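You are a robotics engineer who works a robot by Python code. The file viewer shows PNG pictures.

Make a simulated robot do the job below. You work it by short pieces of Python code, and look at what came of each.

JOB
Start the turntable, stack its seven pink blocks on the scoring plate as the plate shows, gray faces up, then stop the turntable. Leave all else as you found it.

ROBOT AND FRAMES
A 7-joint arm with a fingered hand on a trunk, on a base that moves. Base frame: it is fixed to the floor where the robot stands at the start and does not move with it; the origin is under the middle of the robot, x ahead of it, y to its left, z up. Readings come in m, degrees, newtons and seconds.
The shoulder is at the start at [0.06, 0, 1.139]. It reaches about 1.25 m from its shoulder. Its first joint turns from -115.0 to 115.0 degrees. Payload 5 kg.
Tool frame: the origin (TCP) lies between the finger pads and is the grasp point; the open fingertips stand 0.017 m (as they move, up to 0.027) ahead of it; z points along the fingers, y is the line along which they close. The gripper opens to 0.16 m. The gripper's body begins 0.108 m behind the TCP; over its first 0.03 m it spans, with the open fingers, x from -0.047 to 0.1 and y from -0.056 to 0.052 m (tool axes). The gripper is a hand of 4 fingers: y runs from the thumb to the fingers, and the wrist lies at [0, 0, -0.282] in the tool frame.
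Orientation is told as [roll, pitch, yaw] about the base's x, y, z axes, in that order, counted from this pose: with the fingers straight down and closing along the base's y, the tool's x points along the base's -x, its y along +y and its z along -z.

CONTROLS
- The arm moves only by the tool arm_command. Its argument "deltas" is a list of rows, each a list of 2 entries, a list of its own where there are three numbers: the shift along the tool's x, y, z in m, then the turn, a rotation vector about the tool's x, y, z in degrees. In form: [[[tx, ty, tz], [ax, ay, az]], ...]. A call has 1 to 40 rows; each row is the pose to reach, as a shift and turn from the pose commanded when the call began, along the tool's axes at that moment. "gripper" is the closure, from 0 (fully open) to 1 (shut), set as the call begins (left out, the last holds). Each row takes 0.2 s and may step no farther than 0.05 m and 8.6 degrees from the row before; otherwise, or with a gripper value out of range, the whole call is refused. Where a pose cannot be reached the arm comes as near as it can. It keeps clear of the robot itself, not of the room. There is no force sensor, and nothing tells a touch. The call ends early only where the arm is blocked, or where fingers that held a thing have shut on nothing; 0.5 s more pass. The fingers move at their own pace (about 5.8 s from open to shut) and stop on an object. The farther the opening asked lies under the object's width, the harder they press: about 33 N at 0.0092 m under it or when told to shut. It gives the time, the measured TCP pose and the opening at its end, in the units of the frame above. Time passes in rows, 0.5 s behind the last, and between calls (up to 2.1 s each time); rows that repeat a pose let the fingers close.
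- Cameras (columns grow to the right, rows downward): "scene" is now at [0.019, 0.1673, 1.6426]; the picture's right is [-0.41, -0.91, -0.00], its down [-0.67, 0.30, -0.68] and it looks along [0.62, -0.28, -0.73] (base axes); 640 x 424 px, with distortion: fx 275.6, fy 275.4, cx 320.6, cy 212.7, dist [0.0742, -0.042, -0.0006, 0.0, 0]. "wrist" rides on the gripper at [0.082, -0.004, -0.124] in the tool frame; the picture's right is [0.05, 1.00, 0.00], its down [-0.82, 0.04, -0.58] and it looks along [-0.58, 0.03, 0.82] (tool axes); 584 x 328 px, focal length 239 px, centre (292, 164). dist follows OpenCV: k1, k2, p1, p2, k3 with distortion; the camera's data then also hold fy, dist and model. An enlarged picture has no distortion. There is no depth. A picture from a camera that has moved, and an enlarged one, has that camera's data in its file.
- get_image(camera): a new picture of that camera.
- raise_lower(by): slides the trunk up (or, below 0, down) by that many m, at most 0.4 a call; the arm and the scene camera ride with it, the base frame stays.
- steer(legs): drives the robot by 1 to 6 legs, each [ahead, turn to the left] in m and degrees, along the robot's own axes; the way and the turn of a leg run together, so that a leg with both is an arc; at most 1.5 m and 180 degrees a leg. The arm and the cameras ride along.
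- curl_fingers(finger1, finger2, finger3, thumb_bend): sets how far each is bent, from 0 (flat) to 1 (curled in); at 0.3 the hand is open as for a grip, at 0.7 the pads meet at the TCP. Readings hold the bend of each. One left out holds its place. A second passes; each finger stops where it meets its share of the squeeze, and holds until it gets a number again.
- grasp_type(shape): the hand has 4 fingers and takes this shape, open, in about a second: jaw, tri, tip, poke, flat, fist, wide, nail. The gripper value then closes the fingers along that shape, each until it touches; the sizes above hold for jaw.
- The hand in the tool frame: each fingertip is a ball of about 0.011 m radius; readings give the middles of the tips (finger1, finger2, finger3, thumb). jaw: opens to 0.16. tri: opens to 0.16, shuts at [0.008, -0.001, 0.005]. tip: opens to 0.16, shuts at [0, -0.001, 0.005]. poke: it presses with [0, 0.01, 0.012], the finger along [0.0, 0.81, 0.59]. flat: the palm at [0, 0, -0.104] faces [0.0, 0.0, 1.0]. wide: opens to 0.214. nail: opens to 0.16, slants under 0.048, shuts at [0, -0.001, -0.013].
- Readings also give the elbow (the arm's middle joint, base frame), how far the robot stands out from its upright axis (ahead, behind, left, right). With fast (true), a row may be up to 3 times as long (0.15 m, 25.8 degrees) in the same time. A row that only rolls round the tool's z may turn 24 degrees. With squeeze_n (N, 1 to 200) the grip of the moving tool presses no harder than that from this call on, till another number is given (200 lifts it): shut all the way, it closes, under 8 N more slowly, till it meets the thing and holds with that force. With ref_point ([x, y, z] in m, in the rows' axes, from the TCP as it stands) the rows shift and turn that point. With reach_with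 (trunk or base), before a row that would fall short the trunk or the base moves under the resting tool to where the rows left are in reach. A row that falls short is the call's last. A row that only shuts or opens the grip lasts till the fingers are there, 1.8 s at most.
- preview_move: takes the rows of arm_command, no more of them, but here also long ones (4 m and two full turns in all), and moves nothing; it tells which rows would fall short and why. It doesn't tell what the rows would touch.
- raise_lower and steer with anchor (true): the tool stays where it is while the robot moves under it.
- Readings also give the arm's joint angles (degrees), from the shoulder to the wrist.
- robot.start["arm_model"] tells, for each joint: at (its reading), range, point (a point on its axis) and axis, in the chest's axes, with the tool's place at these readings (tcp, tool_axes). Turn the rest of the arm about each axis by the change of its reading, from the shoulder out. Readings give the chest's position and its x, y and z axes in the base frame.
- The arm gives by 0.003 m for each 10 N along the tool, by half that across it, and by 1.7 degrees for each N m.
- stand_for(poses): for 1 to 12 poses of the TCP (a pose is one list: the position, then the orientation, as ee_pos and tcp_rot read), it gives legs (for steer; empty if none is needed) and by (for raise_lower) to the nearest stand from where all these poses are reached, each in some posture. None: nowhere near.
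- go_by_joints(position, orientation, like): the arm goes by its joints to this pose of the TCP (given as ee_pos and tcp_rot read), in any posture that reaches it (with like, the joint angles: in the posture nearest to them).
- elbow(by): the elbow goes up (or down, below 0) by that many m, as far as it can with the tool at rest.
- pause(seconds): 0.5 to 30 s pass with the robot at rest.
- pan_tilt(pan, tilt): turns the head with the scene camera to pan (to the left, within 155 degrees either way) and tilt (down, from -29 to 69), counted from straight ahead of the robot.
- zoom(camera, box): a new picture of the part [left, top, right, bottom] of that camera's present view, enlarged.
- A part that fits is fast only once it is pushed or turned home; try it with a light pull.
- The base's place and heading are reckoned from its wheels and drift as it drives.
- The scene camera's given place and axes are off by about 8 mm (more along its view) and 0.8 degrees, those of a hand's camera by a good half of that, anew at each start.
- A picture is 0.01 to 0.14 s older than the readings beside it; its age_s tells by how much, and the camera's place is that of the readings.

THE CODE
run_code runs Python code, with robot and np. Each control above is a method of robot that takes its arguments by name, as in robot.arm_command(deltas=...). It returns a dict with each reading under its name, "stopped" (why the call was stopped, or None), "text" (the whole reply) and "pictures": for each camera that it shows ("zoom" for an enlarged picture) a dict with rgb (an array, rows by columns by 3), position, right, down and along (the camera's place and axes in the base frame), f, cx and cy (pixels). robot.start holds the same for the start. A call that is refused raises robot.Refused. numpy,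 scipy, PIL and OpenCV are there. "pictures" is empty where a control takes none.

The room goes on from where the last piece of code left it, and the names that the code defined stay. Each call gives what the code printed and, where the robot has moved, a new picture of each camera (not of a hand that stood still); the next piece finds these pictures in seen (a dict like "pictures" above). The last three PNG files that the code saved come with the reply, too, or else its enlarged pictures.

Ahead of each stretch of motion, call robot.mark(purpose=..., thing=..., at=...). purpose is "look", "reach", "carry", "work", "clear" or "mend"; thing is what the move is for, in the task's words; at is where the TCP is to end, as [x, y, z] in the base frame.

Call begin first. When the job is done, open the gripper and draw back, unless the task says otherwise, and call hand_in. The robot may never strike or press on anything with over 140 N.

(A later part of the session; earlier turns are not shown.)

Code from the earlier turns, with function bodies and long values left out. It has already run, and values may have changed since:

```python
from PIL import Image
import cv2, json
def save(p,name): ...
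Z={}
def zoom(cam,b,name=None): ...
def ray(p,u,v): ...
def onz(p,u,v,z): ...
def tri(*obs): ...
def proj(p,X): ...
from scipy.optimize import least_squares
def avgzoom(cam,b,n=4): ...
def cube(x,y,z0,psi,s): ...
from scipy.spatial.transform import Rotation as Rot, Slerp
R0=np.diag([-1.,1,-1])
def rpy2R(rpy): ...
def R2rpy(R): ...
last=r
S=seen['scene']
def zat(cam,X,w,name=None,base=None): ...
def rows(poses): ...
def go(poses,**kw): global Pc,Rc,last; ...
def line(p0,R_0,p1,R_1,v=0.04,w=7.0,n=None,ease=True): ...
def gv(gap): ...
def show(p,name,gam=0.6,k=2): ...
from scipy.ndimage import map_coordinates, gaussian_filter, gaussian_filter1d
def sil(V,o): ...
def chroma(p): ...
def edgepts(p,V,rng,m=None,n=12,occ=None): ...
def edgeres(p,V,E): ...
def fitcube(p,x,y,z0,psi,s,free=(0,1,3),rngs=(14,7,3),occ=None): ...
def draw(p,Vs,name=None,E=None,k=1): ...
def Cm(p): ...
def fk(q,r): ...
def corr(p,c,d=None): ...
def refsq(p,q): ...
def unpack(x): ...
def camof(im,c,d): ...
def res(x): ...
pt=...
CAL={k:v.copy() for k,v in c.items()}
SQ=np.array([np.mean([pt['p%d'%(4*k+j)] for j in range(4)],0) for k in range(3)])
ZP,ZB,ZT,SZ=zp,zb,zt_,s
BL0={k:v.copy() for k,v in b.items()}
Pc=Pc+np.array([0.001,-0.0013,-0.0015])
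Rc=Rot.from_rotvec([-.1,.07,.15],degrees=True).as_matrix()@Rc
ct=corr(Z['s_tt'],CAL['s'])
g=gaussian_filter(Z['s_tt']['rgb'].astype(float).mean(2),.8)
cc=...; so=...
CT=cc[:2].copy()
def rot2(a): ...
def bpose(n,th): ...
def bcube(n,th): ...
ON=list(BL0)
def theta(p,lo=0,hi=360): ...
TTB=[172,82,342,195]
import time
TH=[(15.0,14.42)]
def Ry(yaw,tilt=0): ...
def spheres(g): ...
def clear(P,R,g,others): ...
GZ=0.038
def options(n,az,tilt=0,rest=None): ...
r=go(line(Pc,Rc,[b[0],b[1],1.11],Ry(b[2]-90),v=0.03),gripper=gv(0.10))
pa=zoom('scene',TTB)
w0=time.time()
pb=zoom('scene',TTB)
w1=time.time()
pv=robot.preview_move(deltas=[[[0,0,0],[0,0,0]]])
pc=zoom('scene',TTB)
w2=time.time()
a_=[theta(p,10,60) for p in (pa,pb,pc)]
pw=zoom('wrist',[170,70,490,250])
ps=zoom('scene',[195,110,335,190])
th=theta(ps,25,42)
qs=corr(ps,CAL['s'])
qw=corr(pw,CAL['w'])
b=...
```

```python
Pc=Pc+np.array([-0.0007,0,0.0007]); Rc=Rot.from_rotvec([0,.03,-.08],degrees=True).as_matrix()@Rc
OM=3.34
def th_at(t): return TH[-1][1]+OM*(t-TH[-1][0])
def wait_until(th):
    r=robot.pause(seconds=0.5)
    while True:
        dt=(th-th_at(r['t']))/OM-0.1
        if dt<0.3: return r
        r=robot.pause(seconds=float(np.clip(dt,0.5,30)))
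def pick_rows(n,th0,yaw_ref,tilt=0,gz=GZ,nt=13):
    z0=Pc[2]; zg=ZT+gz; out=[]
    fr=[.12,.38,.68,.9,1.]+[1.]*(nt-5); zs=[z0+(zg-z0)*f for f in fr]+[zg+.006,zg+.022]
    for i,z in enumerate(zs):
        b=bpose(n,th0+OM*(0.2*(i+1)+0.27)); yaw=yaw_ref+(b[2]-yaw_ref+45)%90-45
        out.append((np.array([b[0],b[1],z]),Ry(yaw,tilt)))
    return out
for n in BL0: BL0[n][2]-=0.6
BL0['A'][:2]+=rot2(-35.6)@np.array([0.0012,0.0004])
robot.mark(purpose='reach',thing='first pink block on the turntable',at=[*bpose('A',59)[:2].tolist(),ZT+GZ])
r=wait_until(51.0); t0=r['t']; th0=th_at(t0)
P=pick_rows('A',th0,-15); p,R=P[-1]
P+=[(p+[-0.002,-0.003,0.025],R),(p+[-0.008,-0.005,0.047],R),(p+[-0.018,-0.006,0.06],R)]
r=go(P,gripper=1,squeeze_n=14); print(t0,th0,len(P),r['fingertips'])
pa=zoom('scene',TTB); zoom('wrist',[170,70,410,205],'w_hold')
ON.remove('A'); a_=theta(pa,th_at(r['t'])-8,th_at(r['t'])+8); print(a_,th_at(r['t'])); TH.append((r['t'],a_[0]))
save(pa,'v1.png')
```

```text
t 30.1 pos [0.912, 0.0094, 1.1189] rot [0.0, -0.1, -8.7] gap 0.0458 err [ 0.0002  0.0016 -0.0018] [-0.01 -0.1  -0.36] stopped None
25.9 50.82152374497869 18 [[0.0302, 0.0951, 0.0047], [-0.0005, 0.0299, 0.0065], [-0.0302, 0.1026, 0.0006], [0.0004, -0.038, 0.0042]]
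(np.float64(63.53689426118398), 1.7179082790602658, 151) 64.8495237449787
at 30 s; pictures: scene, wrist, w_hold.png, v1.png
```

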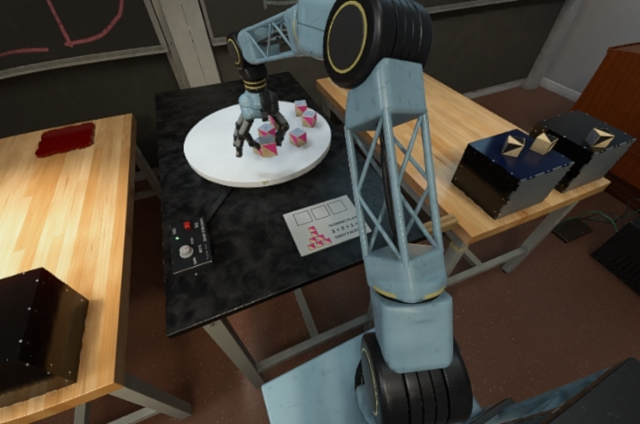

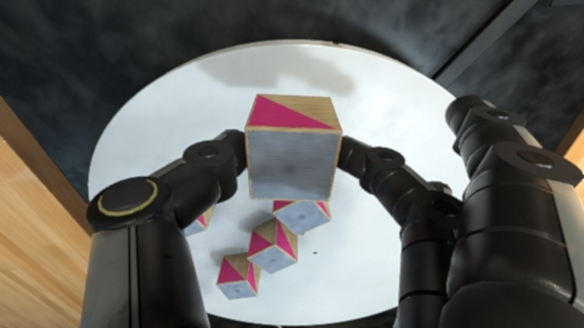

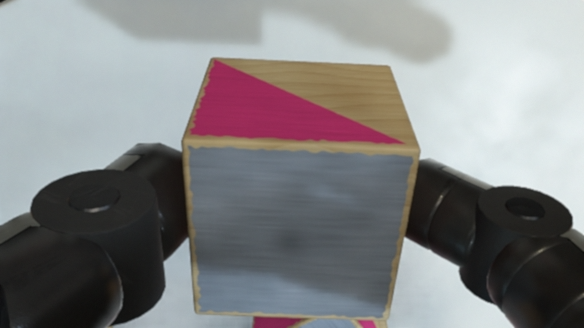

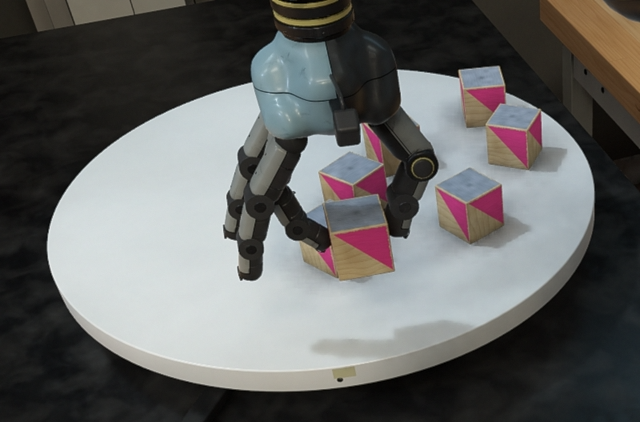

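```python
TH.pop()
def spheres(g):
    L=[(0,g/2+.011,.006,.011),(0,g/2+.022,-.006,.012),(0,g/2+.033,-.018,.015),(0,g/2+.05,-.05,.016),(0,-g/2-.012,.004,.013),(0,-g/2-.025,-.022,.017),(0,-g/2-.04,-.055,.02),(.085,-.004,-.124,.02)]
    for sx in (.03,-.03): L+=[(sx,.124,-.012,.012),(sx,.11,-.003,.012),(sx,.092,.006,.012),(sx,.11,-.04,.015)]
    return np.array(L)
def bez(ctrl,R_0,R_1,v=0.035,w=7.0,r0=0.0,r1=0.85):
    ctrl=np.array(ctrl,float); u=np.linspace(0,1,300); from math import comb
    k=len(ctrl)-1; C=sum(comb(k,i)*((1-u)**(k-i)*u**i)[:,None]*ctrl[i] for i in range(k+1))
    L=np.r_[0,np.cumsum(np.linalg.norm(np.diff(C,axis=0),axis=1))]; rv=Rot.from_matrix(R_1@R_0.T).as_rotvec()
    for n in range(2,60):
        s=np.arange(0,n+1)/n; e=0.3*s+0.7*(3*s**2-2*s**3)
        Pp=np.array([np.interp(e*L[-1],L,C[:,j]) for j in range(3)]).T
        a=np.clip((s-r0)/(r1-r0),0,1); a=0.6*a+0.4*(3*a**2-2*a**3)
        if np.linalg.norm(np.diff(Pp,axis=0),axis=1).max()<=v and np.diff(a).max()*np.degrees(np.linalg.norm(rv))<=w: break
    return [(Pp[i],Rot.from_rotvec(rv*a[i]).as_matrix()@R_0) for i in range(1,n+1)]
V0=cube(0,0,-SZ/2,0,SZ)
def cube6(v): return v[:3]+V0@Rot.from_euler('zyx',v[3:][::-1],degrees=True).as_matrix().T   # v[3:]=(tilt about x, tilt about y, yaw)
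def fit6(cams,v,rngs=(12,6,3),wts=None):
    v=np.array(v,float); v0=v.copy(); ms=[chroma(p) for p in cams]
    for rng in rngs:
        Es=[edgepts(p,cube6(v),rng,m,n=16) for p,m in zip(cams,ms)]
        f=lambda u:np.concatenate([edgeres(p,cube6(u),E) for p,E in zip(cams,Es) if E]+[(u-v0)/np.array([.01,.01,.01,8,8,8])])
        so=least_squares(f,v,x_scale=[.001]*3+[1]*3,loss='cauchy',f_scale=max(1,rng/4)); v=so.x
    return v,Es,float(np.median(np.abs(so.fun)))
YP=np.degrees(np.arctan2(*(SQ[0]-SQ[2])[1::-1]))-90; print('plate yaw',YP)
def held(tilt=0,gz=GZ,sw=60):
    r=last; R=rpy2R(r['tcp_rot']); P=np.array(r['ee_pos']); ft=np.array(r['fingertips'])
    Ru=R@Rot.from_euler('y',-tilt,degrees=True).as_matrix()
    c=P+Ru@np.array([0,(ft[1,1]+ft[3,1])/2+.001,gz-SZ/2]); v=np.r_[c,0,0,(R2rpy(Ru)[2]+45)%90-45]
    qw=corr(zoom('wrist',[160,60,430,212]),CAL['w']); qs=corr(zat('scene',c,sw,base=corr(S,CAL['s'])),CAL['s'])
    vw,Ew,ew=fit6([qw],v,rngs=(20,12,6,3)); vs,Es,es=fit6([qs],vw); vb,Eb,eb=fit6([qw,qs],vw)
    print('nominal',v);print('wrist  ',vw,len(Ew[0]),ew); print('scene  ',vs,len(Es[0]),es); print('both   ',vb,eb)
    Image.fromarray(np.hstack([np.pad(draw(qw,[cube6(vw)],E=Ew[0]),((47,47),(0,0),(0,0))),draw(qs,[cube6(vw)],E=Es[0])])).save('v1.png')
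    return vw,vs,vb,qw,qs
tgt=SQ[2]+[0.003,0,GZ+0.02]
robot.mark(purpose='carry',thing='first pink block to the right square',at=(SQ[2]+[0,0,GZ]).tolist())
P=bez([Pc,[0.76,-0.11,1.13],[tgt[0],tgt[1],1.11],tgt],Rc,Ry(-90+YP),w=8.3)
print(len(P)); r=go(P); print(r['fingertips'],r['joint angles'])
H=held()
```

```text
plate yaw -1.708987296976062
15
t 33.9 pos [0.7129, -0.1583, 0.9842] rot [-0.1, 0.2, -91.8] gap 0.0457 err [-0.0003  0.0014 -0.0003] [ 0.2   0.09 -0.09] stopped None
[[0.0302, 0.0951, 0.0047], [-0.0005, 0.0299, 0.0065], [-0.0295, 0.0949, 0.0042], [0.0004, -0.038, 0.0042]] [24.5, 24.4, 10.2, 113.6, -5.9, 42.7, -9.0]
nominal [ 0.7098 -0.1582  0.9713  0.      0.     -1.8   ]
wrist   [ 0.7091 -0.1603  0.9719  1.0712 -0.0441 -1.4756] 95 0.24250479192998853
scene   [ 0.7111 -0.1595  0.9717  0.3776 -0.0158 -1.516 ] 66 0.014255047677850907
both    [ 0.7097 -0.1593  0.973   1.1764 -1.7327 -0.5367] 0.5832974488495126
at 34 s; pictures: scene, wrist, v1.png
```

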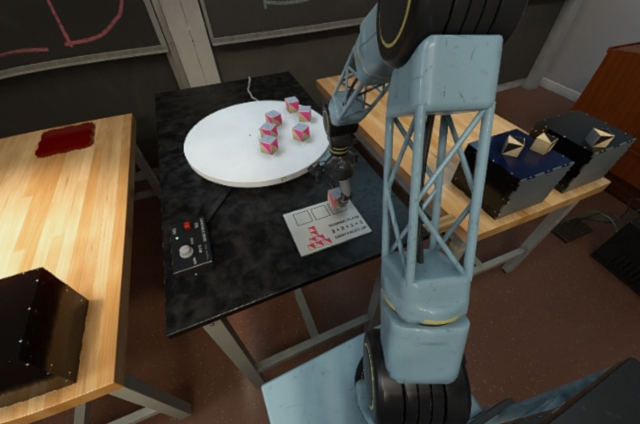

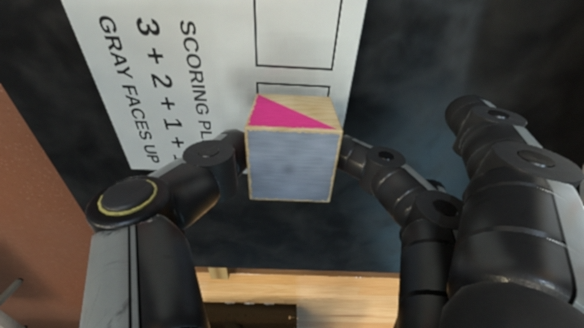

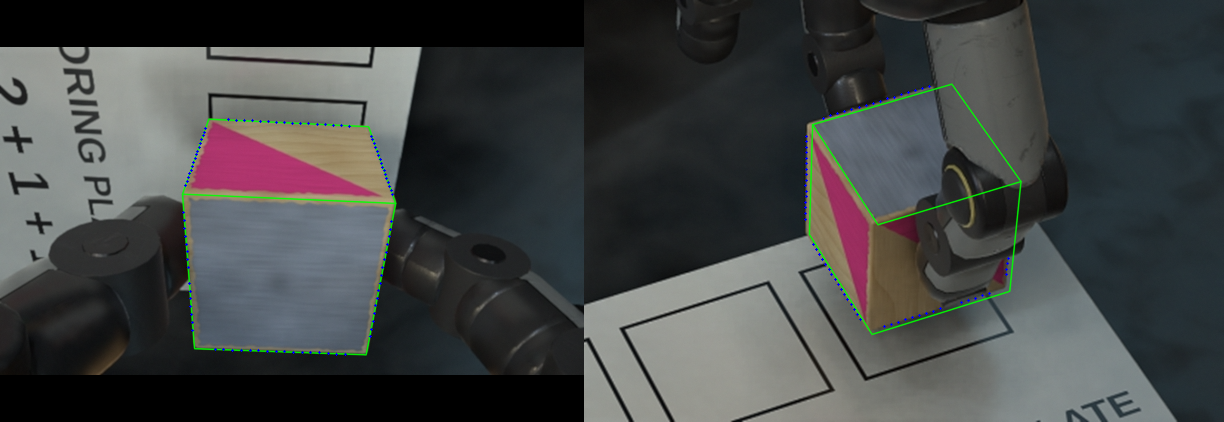

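```python
vw,vs,vb,qw,qs=H
ow=np.mean([onz(qw,211,48,ZP)-pt['p11'],onz(qw,366,55,ZP)-pt['p8']],0); os_=np.mean([onz(qs,866-584,379,ZP)-pt['p11'],onz(qs,1012-584,332,ZP)-pt['p10']],0)
print(ow,os_)
cur=(vw[:3]-ow+vs[:3]-os_)/2; d=SQ[2]+[0,0,SZ/2-0.0008]-cur; print(cur,d)
def setdown(d,dyaw=0,R1=None):
    R1=Rot.from_euler('z',dyaw,degrees=True).as_matrix()@Rc if R1 is None else R1
    rv=Rot.from_matrix(R1@Rc.T).as_rotvec()
    return go([(Pc+np.array([d[0]*a,d[1]*a,d[2]*f]),Rot.from_rotvec(rv*a).as_matrix()@Rc) for a,f in ((.6,.28),(1,.58),(1,.8),(1,.93),(1,1))])
r=setdown(d); print(r['fingertips'])
H=held()
b,o=options('B',225,-20); print(b,o)
print(robot.preview_move(deltas=rows([(np.array([.8,-.12,1.11]),Ry(-60,-8)),(np.r_[options('B',220)[0],1.11],Ry(-10,-20)),(np.r_[options('B',240)[0],1.09],Ry(10,-20))]))['text'],Ry(0,-20)[:,2])
```

```text
[-0.0012 -0.0003  0.    ] [ 0.0002 -0.0001 -0.    ]
[ 0.7106 -0.1596  0.9718] [-0.0004 -0.0001 -0.021 ]
t 37.5 pos [0.7124, -0.1593, 0.9635] rot [-0.2, 0.2, -91.6] gap 0.0457 err [-0.0004  0.0005 -0.    ] [0.21 0.19 0.11] stopped None
[[0.0302, 0.0951, 0.0047], [-0.0005, 0.0299, 0.0065], [-0.0295, 0.0949, 0.0042], [0.0004, -0.038, 0.0042]]
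nominal [ 0.7093 -0.1592  0.9507  0.      0.     -1.6   ]
wrist   [ 0.7088 -0.1597  0.9523  0.6095 -0.177  -1.3262] 95 0.020009979218452933
scene   [ 0.7098 -0.1594  0.9521  0.0096  0.1822 -1.5556] 61 0.02868407346316995
both    [ 0.7091 -0.1593  0.9528  0.28   -0.649  -0.9818] 0.4531367518872216
[ 1.0794 -0.1097] [(np.float64(-5.1), np.float64(0.019)), (np.float64(-95.1), np.float64(-0.012)), (np.float64(-185.1), np.float64(0.032)), (np.float64(-275.1), np.float64(0.011))]
every row is in reach
fingertips at the last pose, as now bent (base frame): [[1.062, -0.042, 1.076], [1.102, -0.101, 1.084], [1.118, -0.032, 1.096], [1.113, -0.168, 1.086]] [ 0.342   0.     -0.9397]
at 38 s; pictures: scene, wrist, v1.png
```

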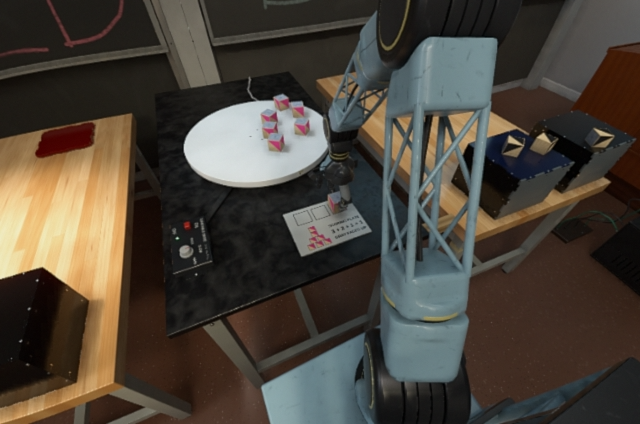

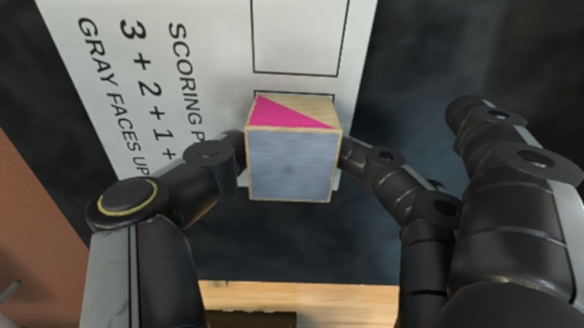

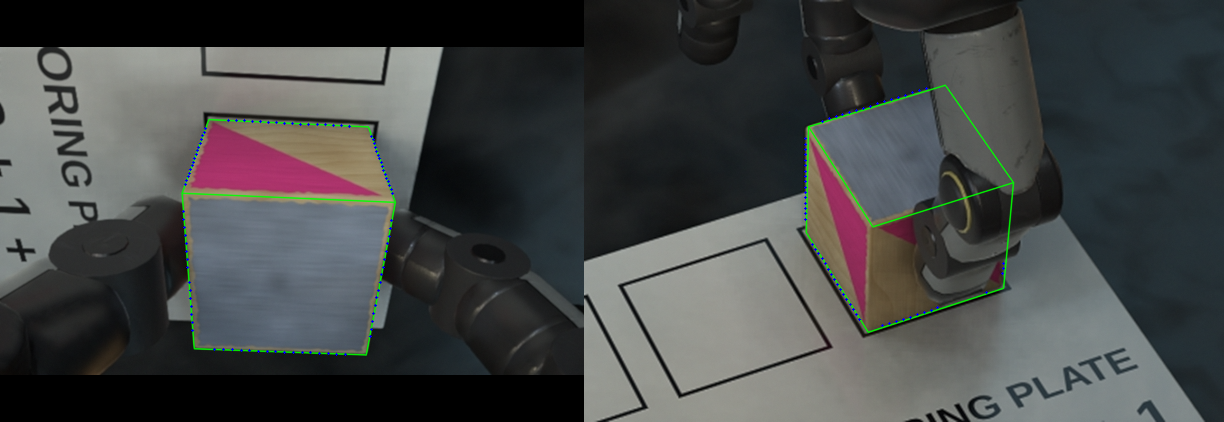

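```python
def track(p,th,rng0=8,upd=True,span=5):
    q=corr(p,CAL['s']); m=chroma(p); th=theta(p,th-span,th+span)[0]; x=np.array([th,0,0.])
    cb=lambda n,x:bcube(n,x[0])+[x[1],x[2],0]
    for rng in (rng0,4,2):
        Es={n:edgepts(q,cb(n,x),rng,m,n=8) for n in ON}
        so=least_squares(lambda x:np.concatenate([edgeres(q,cb(n,x),E) for n,E in Es.items() if E]+[x[1:]/.002]),x,x_scale=[1,.003,.003],loss='cauchy',f_scale=1); x=so.x
    return x,float(np.median(np.abs(so.fun))),len(so.fun)
def az0(n): d=BL0[n][:2]-CT; return np.degrees(np.arctan2(d[1],d[0]))%360
def leave_rows(dest,R1,zc=1.13,dz0=-0.0005,up=0.04):
    p=Pc+[0,0,dz0]
    P=[(Pc+[0,0,dz0*.5],Rc),(p,Rc),(p+[0,0,.001],Rc),(p+[0,0,.006],Rc),(p+[0,0,.02],Rc),(p+[0,0,up],Rc)]
    a=P[-1][0]; zc=max(zc,a[2]+.02)
    return P+bez([a,[a[0],a[1],zc+.03],[a[0]*.8+dest[0]*.2,a[1]*.8+dest[1]*.2,zc+.02],dest],Rc,R1,v=0.045,w=8.3,r0=0.08,r1=1.0)
PL={'A':np.r_[SQ[2],YP]}
def minclear(P,g=.1):
    out=1
    for p,R in P:
        S_=spheres(g); W=p+S_[:,:3]@R.T; rr=np.linalg.norm(W[:,:2]-CT,axis=1)
        d1=np.hypot(np.maximum(rr-.305,0),np.maximum(W[:,2]-ZT,0))-S_[:,3]; d2=np.hypot(np.maximum(rr-.28,0),np.maximum(W[:,2]-ZT-SZ,0))-S_[:,3]
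        out=min(out,d1.min(),d2.min())
    return out
thg=124.0; b=bpose('B',thg); yw=-180+(b[2]+180+45)%90-45
P=leave_rows([b[0],b[1],1.11],Ry(yw,20)); print(len(P),yw,minclear(P),[round(clear(p,R,.075,list(PL.values())),3) for p,R in P[3:10]])
pv=robot.preview_move(deltas=rows(P+[(np.r_[bpose('B',thg+15)[:2],1.075],Ry(yw+15,20))])); print(pv['text'][:200]); assert 'every row' in pv['text'] and minclear(P)>0.012
robot.mark(purpose='clear',thing='first pink block',at=(Pc+[0,0,.04]).tolist())
pa=zoom('scene',TTB)
r=go(P[:6],gripper=gv(0.10))
robot.mark(purpose='reach',thing='second pink block on the turntable',at=[*bpose('B',thg+7)[:2].tolist(),ZT+GZ])
r=go(P[6:]); pb=zoom('scene',TTB)
x=track(pb,th_at(r['t'])); print(x,th_at(r['t']),r['joint angles'])
draw(corr(pb,CAL['s']),[bcube(n,x[0][0])+[x[0][1],x[0][2],0] for n in ON],'v1');
```

```text
21 -181.98843486880594 0.03107554019522511 [np.float64(0.009), np.float64(0.009), np.float64(0.018), np.float64(0.029), np.float64(0.047), np.float64(0.071), np.float64(0.099)]
every row is in reach
fingertips at the last pose, as now bent (base frame): [[1.161, -0.22, 1.081], [1.12, -0.163, 1.069], [1.106, -0.233, 1.06], [1.104, -0.097, 1.071]]
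t 43.9 pos [0.7119, -0.1592, 1.0031] rot [-0.1, 0.2, -91.6] gap 0.0997 err [-0.0009  0.0006  0.0001] [0.2  0.09 0.11] stopped None
t 47.4 pos [1.0842, -0.1152, 1.1096] rot [-0.3, 20.1, 178.0] gap 0.1001 err [-0.0003 -0.0007 -0.0004] [ 0.28 -0.11  0.09] stopped None
(array([121.0713,   0.0029,  -0.0031]), 0.25294829445232203, 188) 122.6315237449787 [5.2, 46.1, -5.5, 59.5, 7.6, 54.9, 80.6]
at 48 s; pictures: scene, wrist, v1.png
```

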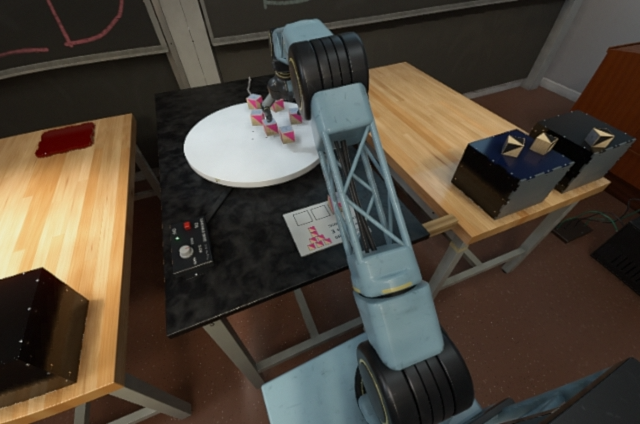

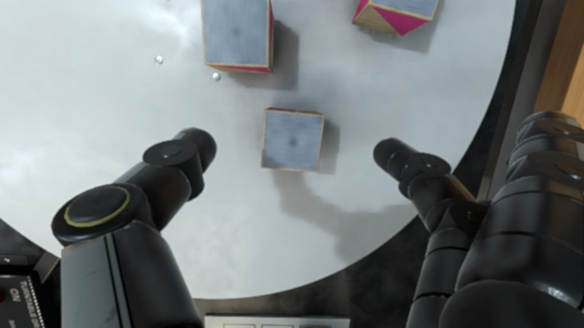

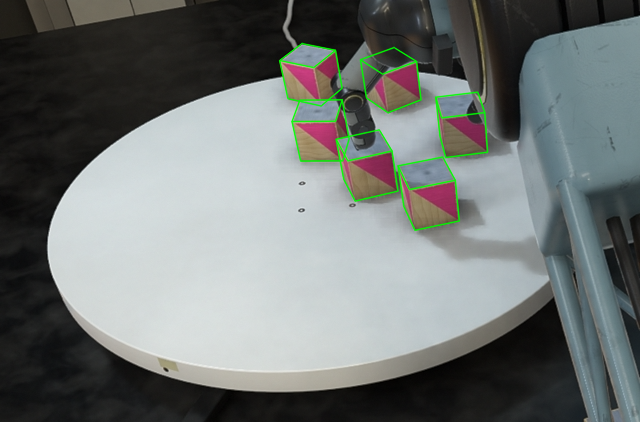

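```python
def update(x,t):
    global CT,OM
    th=x[0]; M=np.eye(2)-rot2(th)
    if np.linalg.det(M)>1: CT=CT+np.linalg.solve(M,x[1:])
    TH.append((t,th)); T=np.array(TH); OM=np.polyfit(T[:,0],T[:,1],1)[0]; print('CT',CT,'OM',OM)
update(x[0],47.4)
def pick_rows(n,th0,yaw_ref,tilt=0,gz=GZ,nt=13,off=(0,0)):
    z0=Pc[2]; zg=ZT+gz; out=[]
    fr=[.10,.34,.65,.9,1.]+[1.]*(nt-5); zs=[z0+(zg-z0)*f for f in fr]+[zg+.006,zg+.024,zg+.05]
    for i,z in enumerate(zs):
        b=bpose(n,th0+OM*(0.2*(i+1)+0.27)); b[:2]+=off; b[2]=yaw_ref+(b[2]-yaw_ref+45)%90-45
        if i==0: e=np.r_[Pc[:2],yaw_ref]-b
        b=b+e*([.6,.2][i] if i<2 else 0)
        out.append((np.array([b[0],b[1],z]),Ry(b[2],tilt)))
    return out,e
def carry_rows(P,tgt,R1):
    a,R=P[-1]; zc=max(1.15,tgt[2]+.045)
    return P+bez([a,[a[0],a[1],zc+.02],[(a[0]+tgt[0])/2,(a[1]+tgt[1])/2,zc],[tgt[0],tgt[1],zc+.01],tgt],R,R1,v=0.042,w=8.3,r0=0.06,r1=0.92)
def blockclear(P,gz=GZ):
    return [round(float(np.hypot(max(np.linalg.norm(p[:2]-CT)-.28-.036,0),max(p[2]-gz-ZT-SZ,0))),3) for p,R in P]
tgt=SQ[1]+[0.003,0,GZ+0.02]
robot.mark(purpose='carry',thing='second pink block to the middle square',at=(SQ[1]+[0,0,GZ]).tolist())
r=robot.pause(seconds=0.5); t0=r['t']; th0=th_at(t0); assert th0<136
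P,e=pick_rows('B',th0,yw,20); P=carry_rows(P,tgt,Ry(-90+YP,20))
r=go(P,gripper=1,squeeze_n=14); print(t0,th0,e,len(P),blockclear(P[13:]),r['fingertips']); ON.remove('B')
H=held(20)
```

```text
CT [ 1.1731 -0.0191] OM 3.289778228678356
t 55.3 pos [0.7146, -0.0941, 0.9858] rot [0.1, 20.1, -91.6] gap 0.0455 err [-0.0006 -0.0004  0.0013] [ 0.1  -0.1   0.07] stopped None
48.1 123.37410906433631 [-0.0047  0.0044 -0.9203] 33 [0.0, 0.0, 0.0, 0.012, 0.028, 0.041, 0.05, 0.055, 0.057, 0.057, 0.053, 0.047, 0.056, 0.079, 0.105, 0.126, 0.139, 0.145, 0.148, 0.148] [[0.0303, 0.0948, 0.0039], [-0.0002, 0.0295, 0.0058], [-0.0298, 0.0942, 0.0041], [-0.0004, -0.039, 0.0039]]
nominal [ 0.7109 -0.094   0.9729  0.      0.     -1.6342]
wrist   [ 0.7111 -0.0944  0.9732  1.0915 -0.186  -0.492 ] 83 0.24275019589724867
scene   [ 0.7119 -0.093   0.974   0.4256  0.0658 -0.954 ] 75 0.0870635826736299
both    [ 0.7122 -0.0939  0.9733  1.5336 -3.3745 -0.1823] 0.7676668023477928
at 56 s; pictures: scene, wrist, v1.png
```

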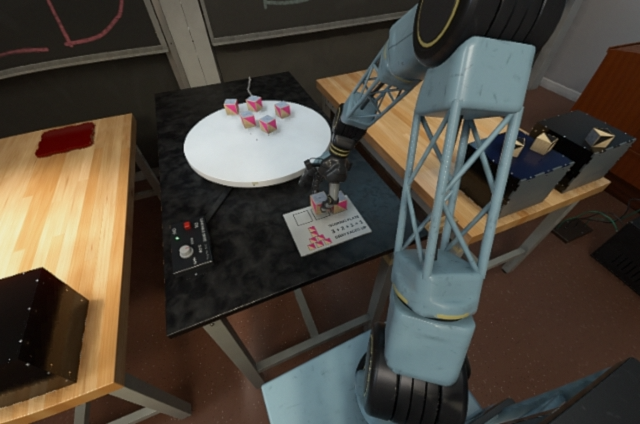

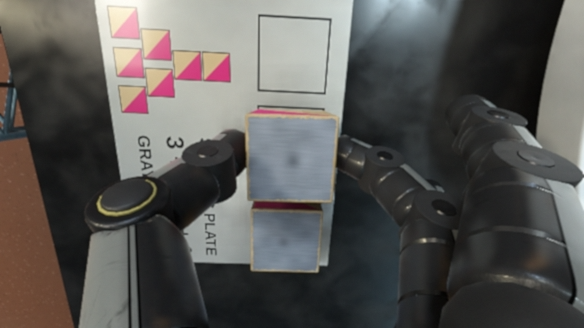

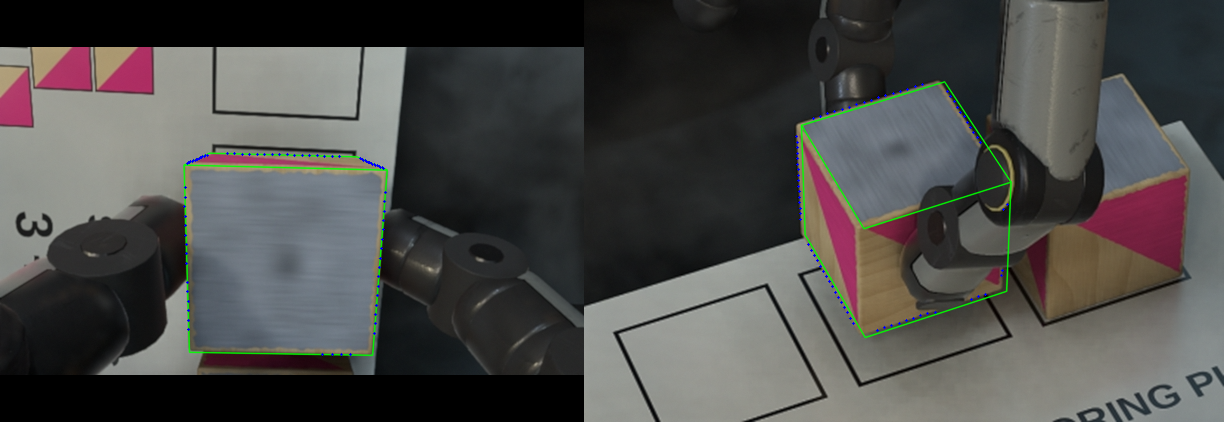

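```python
vw,vs,vb,qw,qs=H
cur=0.35*vw+0.65*vs; d=SQ[1]+[0,0,SZ/2-0.0005]-cur[:3]; print(cur,d)
r=setdown(d,YP-cur[5]); pb=zoom('scene',TTB)
H=held(20)
x=track(pb,th_at(r['t'])); print(x,th_at(r['t']))
if x[1]<0.6: update(x[0],r['t'])
PL['B']=np.r_[SQ[1],YP]
def opt(n,az,tilt=0,rest=None):
    b,o=options(n,az,tilt,rest); print(n,az,'th',round((az-az0(n))%360),b,[(float(a),float(c)) for a,c in o])
opt('G',140);opt('F',180,0,'CDEF');opt('E',180,20,'CDEF');opt('E',180,20,'DE');opt('D',200,0,'CDE');opt('C',190,20,'CDE');opt('C',190,-20,'CDE');opt('C',190,20,'CD');opt('E',170,20,'CE')
```

```text
[ 0.7116 -0.0935  0.9737  0.6586 -0.0223 -0.7923] [ 0.0006 -0.0003 -0.0226]
t 59.0 pos [0.7137, -0.0933, 0.9637] rot [0.1, 20.1, -92.6] gap 0.0451 err [-0.0021  0.0007  0.0018] [ 0.1  -0.1  -0.01] stopped None
nominal [ 0.7108 -0.0931  0.9508  0.      0.     -2.6342]
wrist   [ 0.7128 -0.0944  0.9514  0.4179  0.0034 -1.2672] 88 0.22186962314497372
scene   [ 0.7131 -0.0933  0.9525  0.0087  0.4714 -1.6783] 74 0.10811478491215842
both    [ 0.7137 -0.0941  0.9515  0.3965 -2.5001 -1.1749] 0.7257339056633221
(array([159.5607,  -0.0001,   0.0002]), 0.24628071323563017, 175) 159.23269175693036
CT [ 1.173  -0.0191] OM 3.295240314852974
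G 140 th 274 [0.9875 0.1366] [(14.1, 0.051), (-75.9, -0.012), (-165.9, 0.014), (-255.9, 0.001)]
F 180 th 339 [ 0.9474 -0.0191] [(-36.9, -0.001), (-126.9, -0.012), (-216.9, 0.038), (-306.9, 0.042)]
E 180 th 316 [ 1.0756 -0.0191] [(-10.4, 0.004), (-100.4, 0.001), (-190.4, 0.039), (-280.4, -0.01)]
E 180 th 316 [ 1.0756 -0.0191] [(-10.4, 0.004), (-100.4, 0.123), (-190.4, 0.051), (-280.4, 0.109)]
D 200 th 41 [ 1.0014 -0.0815] [(-2.8, 0.047), (-92.8, -0.005), (-182.8, 0.075), (-272.8, 0.034)]
C 190 th 46 [ 1.123  -0.0279] [(13.5, -0.005), (-76.5, 0.023), (-166.5, -0.012), (-256.5, -0.011)]
C 190 th 46 [ 1.123  -0.0279] [(13.5, 0.007), (-76.5, 0.03), (-166.5, -0.012), (-256.5, -0.012)]
C 190 th 46 [ 1.123  -0.0279] [(13.5, 0.087), (-76.5, 0.023), (-166.5, 0.063), (-256.5, -0.011)]
E 170 th 306 [ 1.077  -0.0021] [(-20.4, 0.012), (-110.4, 0.001), (-200.4, 0.039), (-290.4, 0.009)]
at 59 s; pictures: scene, wrist, v1.png
```

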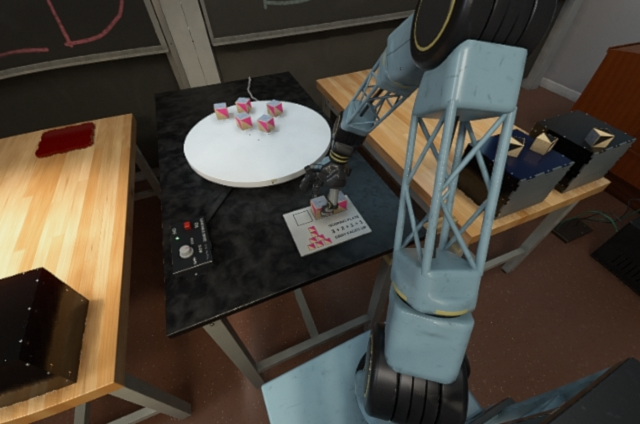

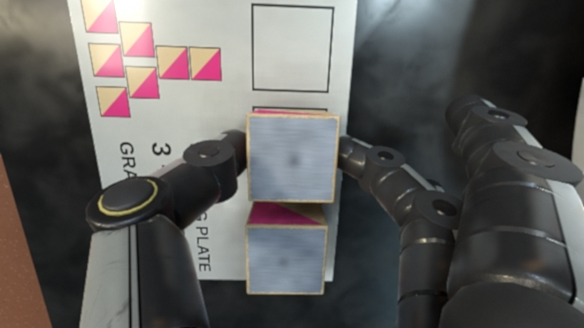

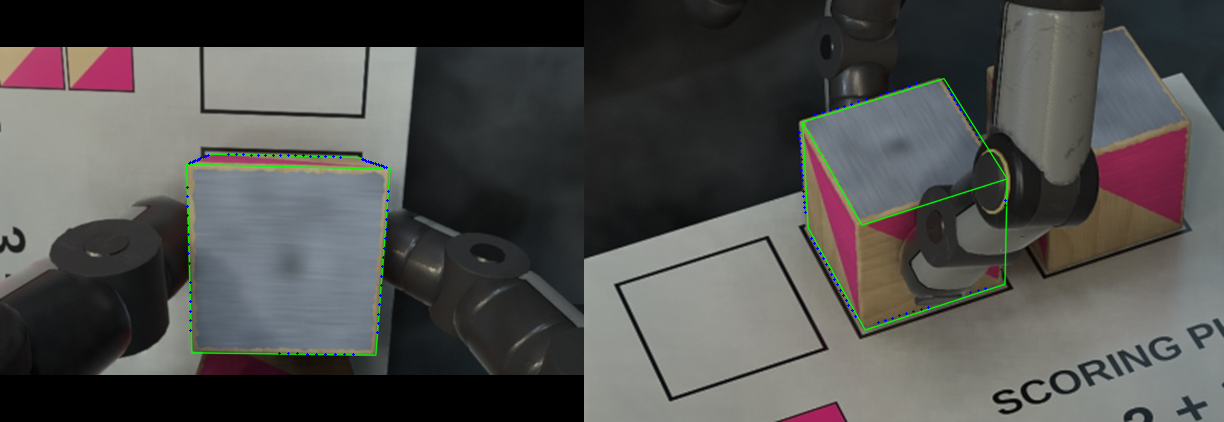

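```python
def goto_next(prev,n,label,thg,yaw_ref,tilt,up=0.04):
    global yw
    b=bpose(n,thg); yw=yaw_ref+(b[2]-yaw_ref+45)%90-45
    P=leave_rows([b[0],b[1],1.11],Ry(yw,tilt),dz0=0,up=up); del P[0]
    print(len(P),yw,minclear(P),[round(float(clear(p,R,.085,list(PL.values()))),3) for p,R in P[2:12]])
    pv=robot.preview_move(deltas=rows(P+[(np.r_[bpose(n,thg+15)[:2],1.09],Ry(yw+15,tilt))])); assert 'every row' in pv['text'] and minclear(P)>0.012,pv['text']
    robot.mark(purpose='clear',thing=prev+' pink block',at=P[4][0].tolist())
    r=go(P[:5],gripper=gv(0.10))
    robot.mark(purpose='reach',thing=label+' pink block on the turntable',at=[*bpose(n,thg+7)[:2].tolist(),ZT+GZ])
    return go(P[5:])
def check(n,th):
    r=wait_until(th) if th_at(last['t'])<th-3 else last
    pb=zoom('scene',TTB); pw=zoom('wrist',[170,40,490,220])
    x=track(pb,th_at(r['t'])); print(x,th_at(r['t']),r['t'])
    qw=corr(pw,CAL['w']); b=bpose(n,x[0][0]+.25); w,E,e=fitcube(qw,b[0],b[1],ZT,b[2],SZ,rngs=(8,3)); print(n,'wrist',w[[0,1,3]]-b,len(E),round(e,2))
    if x[1]<0.7 and abs(x[0][0]-th_at(r['t']))<2: update(x[0],r['t'])
    Image.fromarray(np.hstack([np.pad(draw(qw,[bcube(m,x[0][0]+.25) for m in ON]),((47,47),(0,0),(0,0))),draw(corr(pb,CAL['s']),[bcube(m,x[0][0]) for m in ON])])).save('v1.png')
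thg=266.0
r=goto_next('second','G','third',thg,5,0); print(r['joint angles'])
check('G',thg-12)
```

```text
21 6.544955049144733 0.020032941894799993 [0.013, 0.013, 0.02, 0.03, 0.046, 0.067, 0.093, 0.117, 0.132, 0.139]
t 64.5 pos [0.7154, -0.0936, 1.0013] rot [0.1, 20.1, -92.6] gap 0.1003 err [-0.0004  0.0004 -0.0006] [ 0.1  -0.1  -0.01] stopped None
t 68.3 pos [1.0102, 0.1601, 1.1091] rot [0.0, 0.0, 6.5] gap 0.1004 err [ 0.0005  0.0003 -0.0009] [-0.   -0.   -0.04] stopped None
[3.0, 53.8, 33.8, 48.6, -26.9, 83.6, -74.3]
(array([253.9772,   0.0001,   0.0002]), 0.2551307360956647, 145) 254.13405068252797 87.7
G wrist [ 0.     -0.0009  1.104 ] 69 0.36
CT [ 1.1731 -0.019 ] OM 3.2946831006853365
at 88 s; pictures: scene, wrist, v1.png
```

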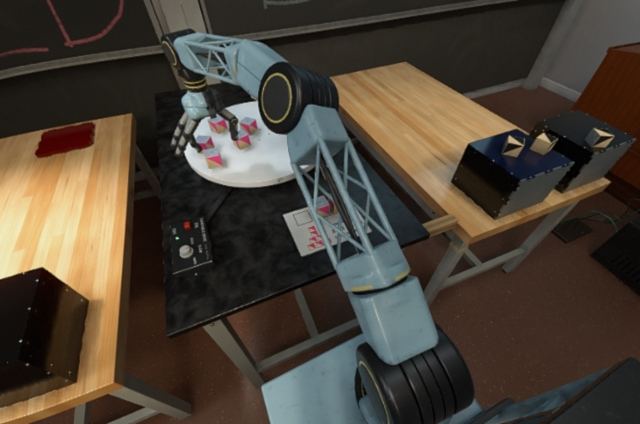

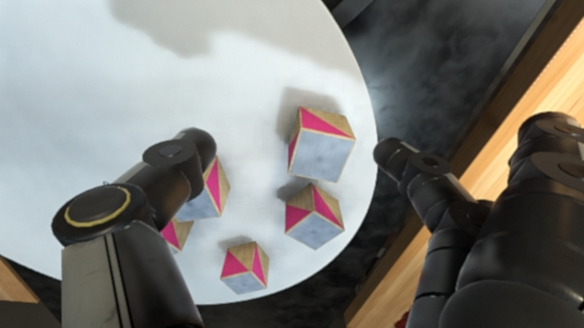

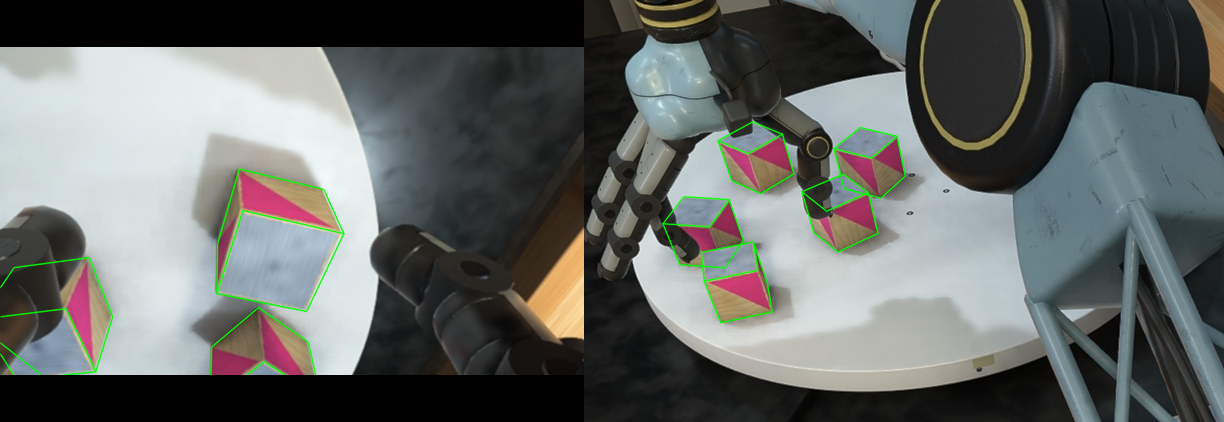

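```python
def pick_carry(n,label,where,spot,tilt):
    tgt=spot+[0.003,0,GZ+0.02]
    r=wait_until(thg-1.3); t0=r['t']; th0=th_at(t0); assert th0<thg+10
    robot.mark(purpose='carry',thing=label+' pink block '+where,at=(spot+[0,0,GZ]).tolist())
    P,e=pick_rows(n,th0,yw,tilt); P=carry_rows(P,tgt,Ry(-90+YP,tilt))
    r=go(P,gripper=1,squeeze_n=14); print(t0,th0,e,len(P),blockclear(P[15:]),r['fingertips']); ON.remove(n)
BL0['G'][2]+=0.8
pick_carry('G','third','to the left square',SQ[0],0)
H=held(0)
```

```text
t 98.1 pos [0.7152, -0.0269, 0.982] rot [-0.1, 0.2, -91.8] gap 0.0455 err [-0.0019  0.0008 -0.0025] [ 0.2   0.09 -0.09] stopped None
90.6 263.53174643222604 [-0.003  -0.0028  0.1198] 35 [0.0, 0.009, 0.022, 0.035, 0.045, 0.052, 0.056, 0.057, 0.056, 0.058, 0.067, 0.08, 0.095, 0.111, 0.124, 0.132, 0.137, 0.139, 0.14, 0.14] [[0.0299, 0.0942, 0.0052], [-0.0004, 0.0291, 0.0067], [-0.0299, 0.099, 0.0029], [0.0007, -0.0388, 0.0041]]
nominal [ 0.7113 -0.0267  0.9692  0.      0.     -1.8   ]
wrist   [ 0.7113 -0.0245  0.9716  1.0695 -0.254  -1.5526] 95 0.22876041397563718
scene   [ 0.7121 -0.0235  0.9722  0.0782 -0.143  -1.6395] 58 0.03240548287460143
both    [ 0.7116 -0.0241  0.9727  1.6299 -0.9158 -0.8829] 0.751822153913217
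at 98 s; pictures: scene, wrist, v1.png
```

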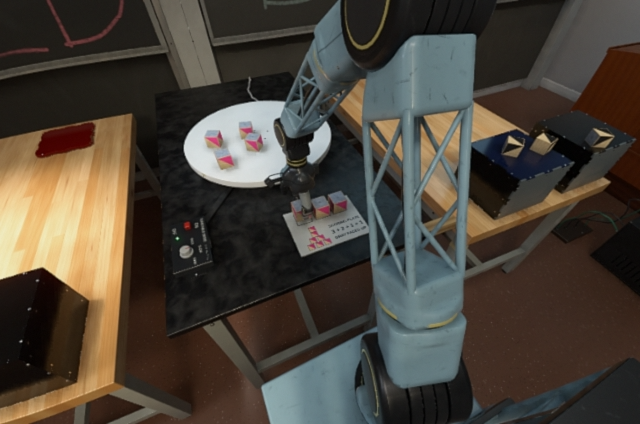

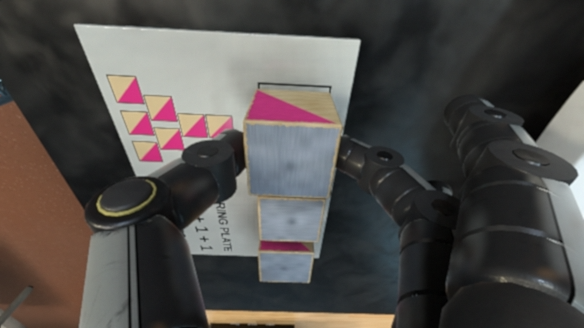

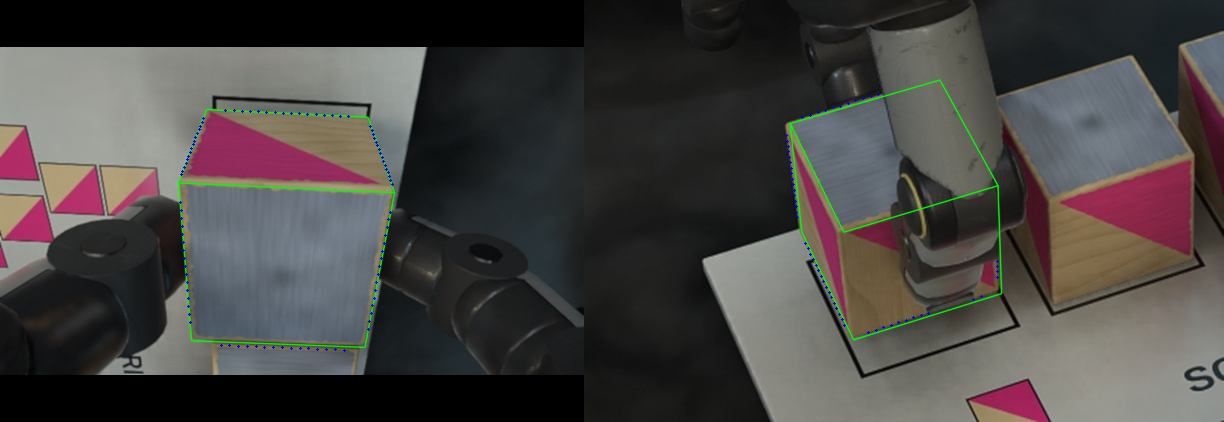

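```python
def place(n,spot,tilt,extra=0.0004):
    global H
    vw,vs,vb,qw,qs=H
    cur=0.35*vw+0.65*vs; d=spot+[0,0,SZ/2-extra]-cur[:3]; print(cur,d)
    r=setdown(d,YP-cur[5]); print(r['fingertips']); H=held(tilt); PL[n]=np.r_[spot,YP]; print('aim',spot+[0,0,SZ/2])
place('G',SQ[0],0)
```

```text
[ 0.7118 -0.0239  0.972   0.4252 -0.1819 -1.6091] [ 0.0023 -0.0038 -0.0208]
t 101.7 pos [0.7196, -0.0315, 0.9629] rot [0.0, 0.2, -91.7] gap 0.0455 err [ 0.0001  0.0001 -0.0008] [ 0.2  -0.01  0.11] stopped None
[[0.0299, 0.0942, 0.0052], [-0.0004, 0.0291, 0.0067], [-0.0299, 0.099, 0.0029], [0.0007, -0.0388, 0.0041]]
nominal [ 0.7158 -0.0313  0.95    0.      0.     -1.7   ]
wrist   [ 0.7157 -0.0289  0.9519  0.5861 -0.0241 -1.5826] 75 0.021613185352480357
scene   [ 0.7181 -0.0282  0.9507  0.0508  0.4816 -1.6517] 55 0.07121498133928128
both    [ 0.7161 -0.0285  0.9527  1.6299 -1.0428 -0.7856] 0.7591038812266486
aim [ 0.7141 -0.0277  0.9516]
at 102 s; pictures: scene, wrist, v1.png
```

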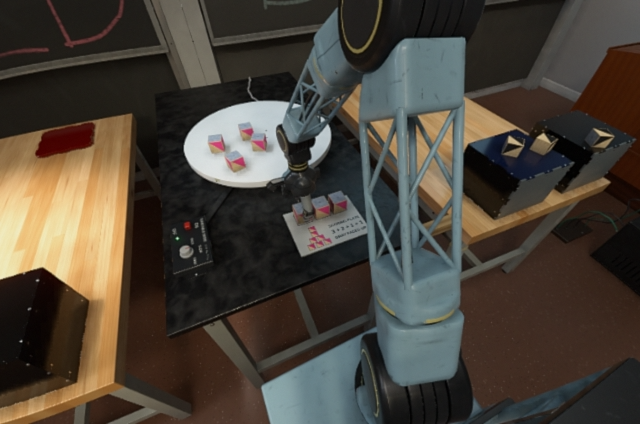

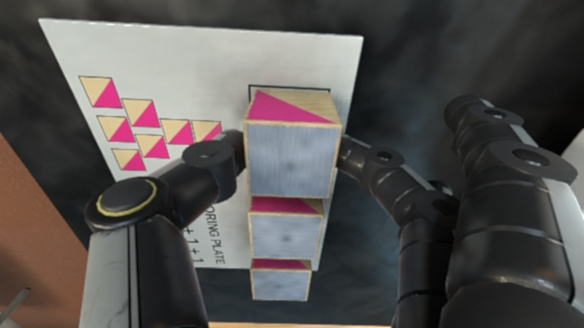

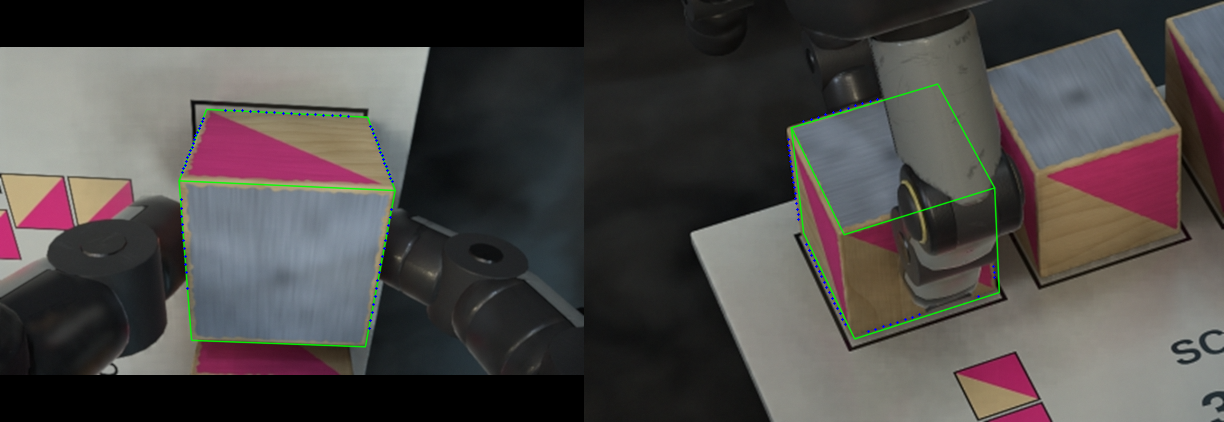

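```python
r=go([(Pc+[-0.0015,0.0004,0.0003],Rc),(Pc+[-0.0028,0.0007,0],Rc)])
thg=338.0
r=goto_next('third','E','fourth',thg,-175,20); print(r['joint angles'])
check('E',thg-8)
```

```text
t 104.8 pos [0.7162, -0.0309, 0.9633] rot [0.1, 0.0, -91.6] gap 0.0457 err [-0.0005 -0.     -0.0004] [-0.   -0.1   0.21] stopped None
19 -168.41814299274802 0.014876777830022014 [0.014, 0.014, 0.022, 0.033, 0.052, 0.077, 0.106, 0.128, 0.139, 0.155]
t 107.8 pos [0.7177, -0.0305, 1.004] rot [0.0, 0.0, -91.6] gap 0.1004 err [0.001  0.0004 0.0003] [0.   0.   0.21] stopped None
t 111.1 pos [1.083, -0.0578, 1.1094] rot [-0.2, 19.9, -168.5] gap 0.1004 err [ 0.0003 -0.0023 -0.0006] [ 0.16  0.14 -0.01] stopped None
[6.4, 45.5, 1.8, 60.1, 5.5, 55.4, 70.9]
(array([331.597 ,   0.0007,   0.    ]), 0.22234834985233443, 150) 331.07274999627543 111.1
E wrist [-0.0014 -0.0002  0.574 ] 72 0.47
CT [ 1.1731 -0.019 ] OM 3.298529276095407
at 111 s; pictures: scene, wrist, v1.png
```

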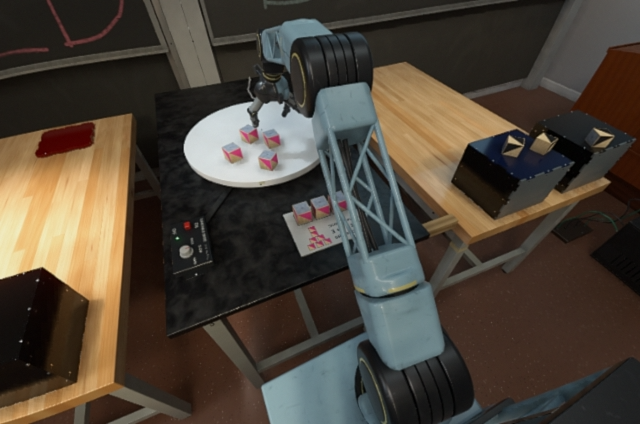

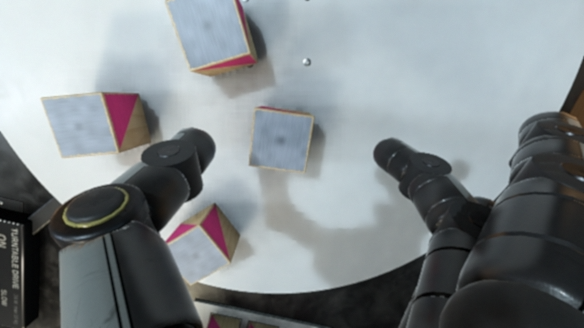

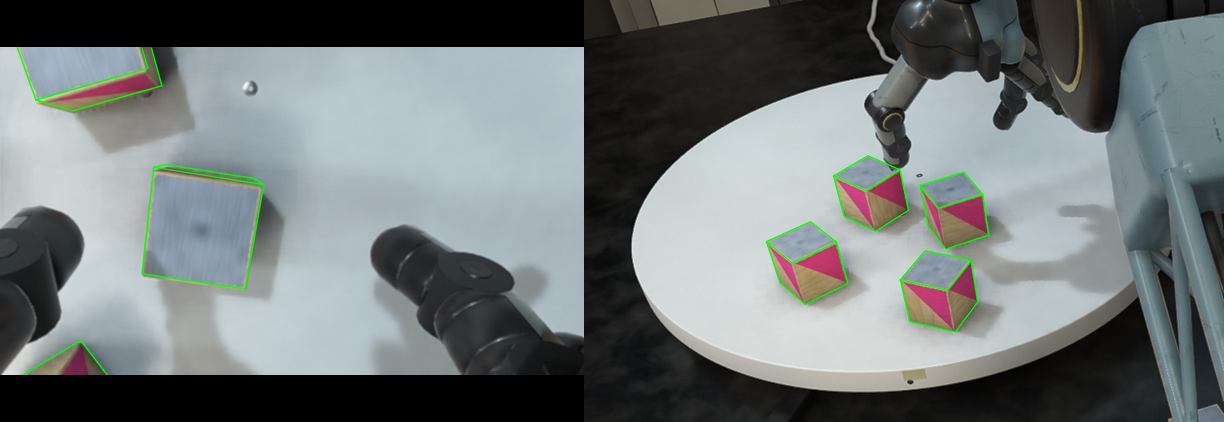

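```python
L2R=(SQ[1]+SQ[2])/2+[0,0.001,SZ]; L2L=(SQ[1]+SQ[0])/2+[0,-0.001,SZ]; L3=SQ[1]+[0,0,2*SZ]; L4=SQ[1]+[0,0,3*SZ]
BL0['E'][:2]+=rot2(-331)@np.array([-0.0007,0]); BL0['E'][2]+=0.5
pick_carry('E','fourth','to the second row, right',L2R,20)
H=held(20)
```

```text
t 120.9 pos [0.7134, -0.1255, 1.0344] rot [0.0, 19.9, -91.6] gap 0.0457 err [-0.0008  0.0002 -0.0004] [-0.1   0.    0.11] stopped None
114.2 341.8224774291393 [-0.0031  0.0085 -5.8728] 31 [0.0, 0.013, 0.03, 0.043, 0.052, 0.057, 0.059, 0.058, 0.054, 0.062, 0.085, 0.112, 0.135, 0.149, 0.154, 0.155] [[0.0304, 0.0952, 0.0054], [0.0005, 0.0295, 0.0061], [-0.0293, 0.0944, 0.0043], [-0.0004, -0.0381, 0.0032]]
nominal [ 0.7101 -0.1254  1.0215  0.      0.     -1.6   ]
wrist   [ 0.7103 -0.126   1.0225  0.9623  0.0386 -1.4432] 95 0.28443251197077224
scene   [ 0.7112 -0.1258  1.0222  0.3884 -0.0422 -2.0848] 72 0.07231764570748855
both    [ 0.7108 -0.1259  1.0225  0.8431 -1.2761 -1.5648] 0.25038787804199725
at 121 s; pictures: scene, wrist, v1.png
```

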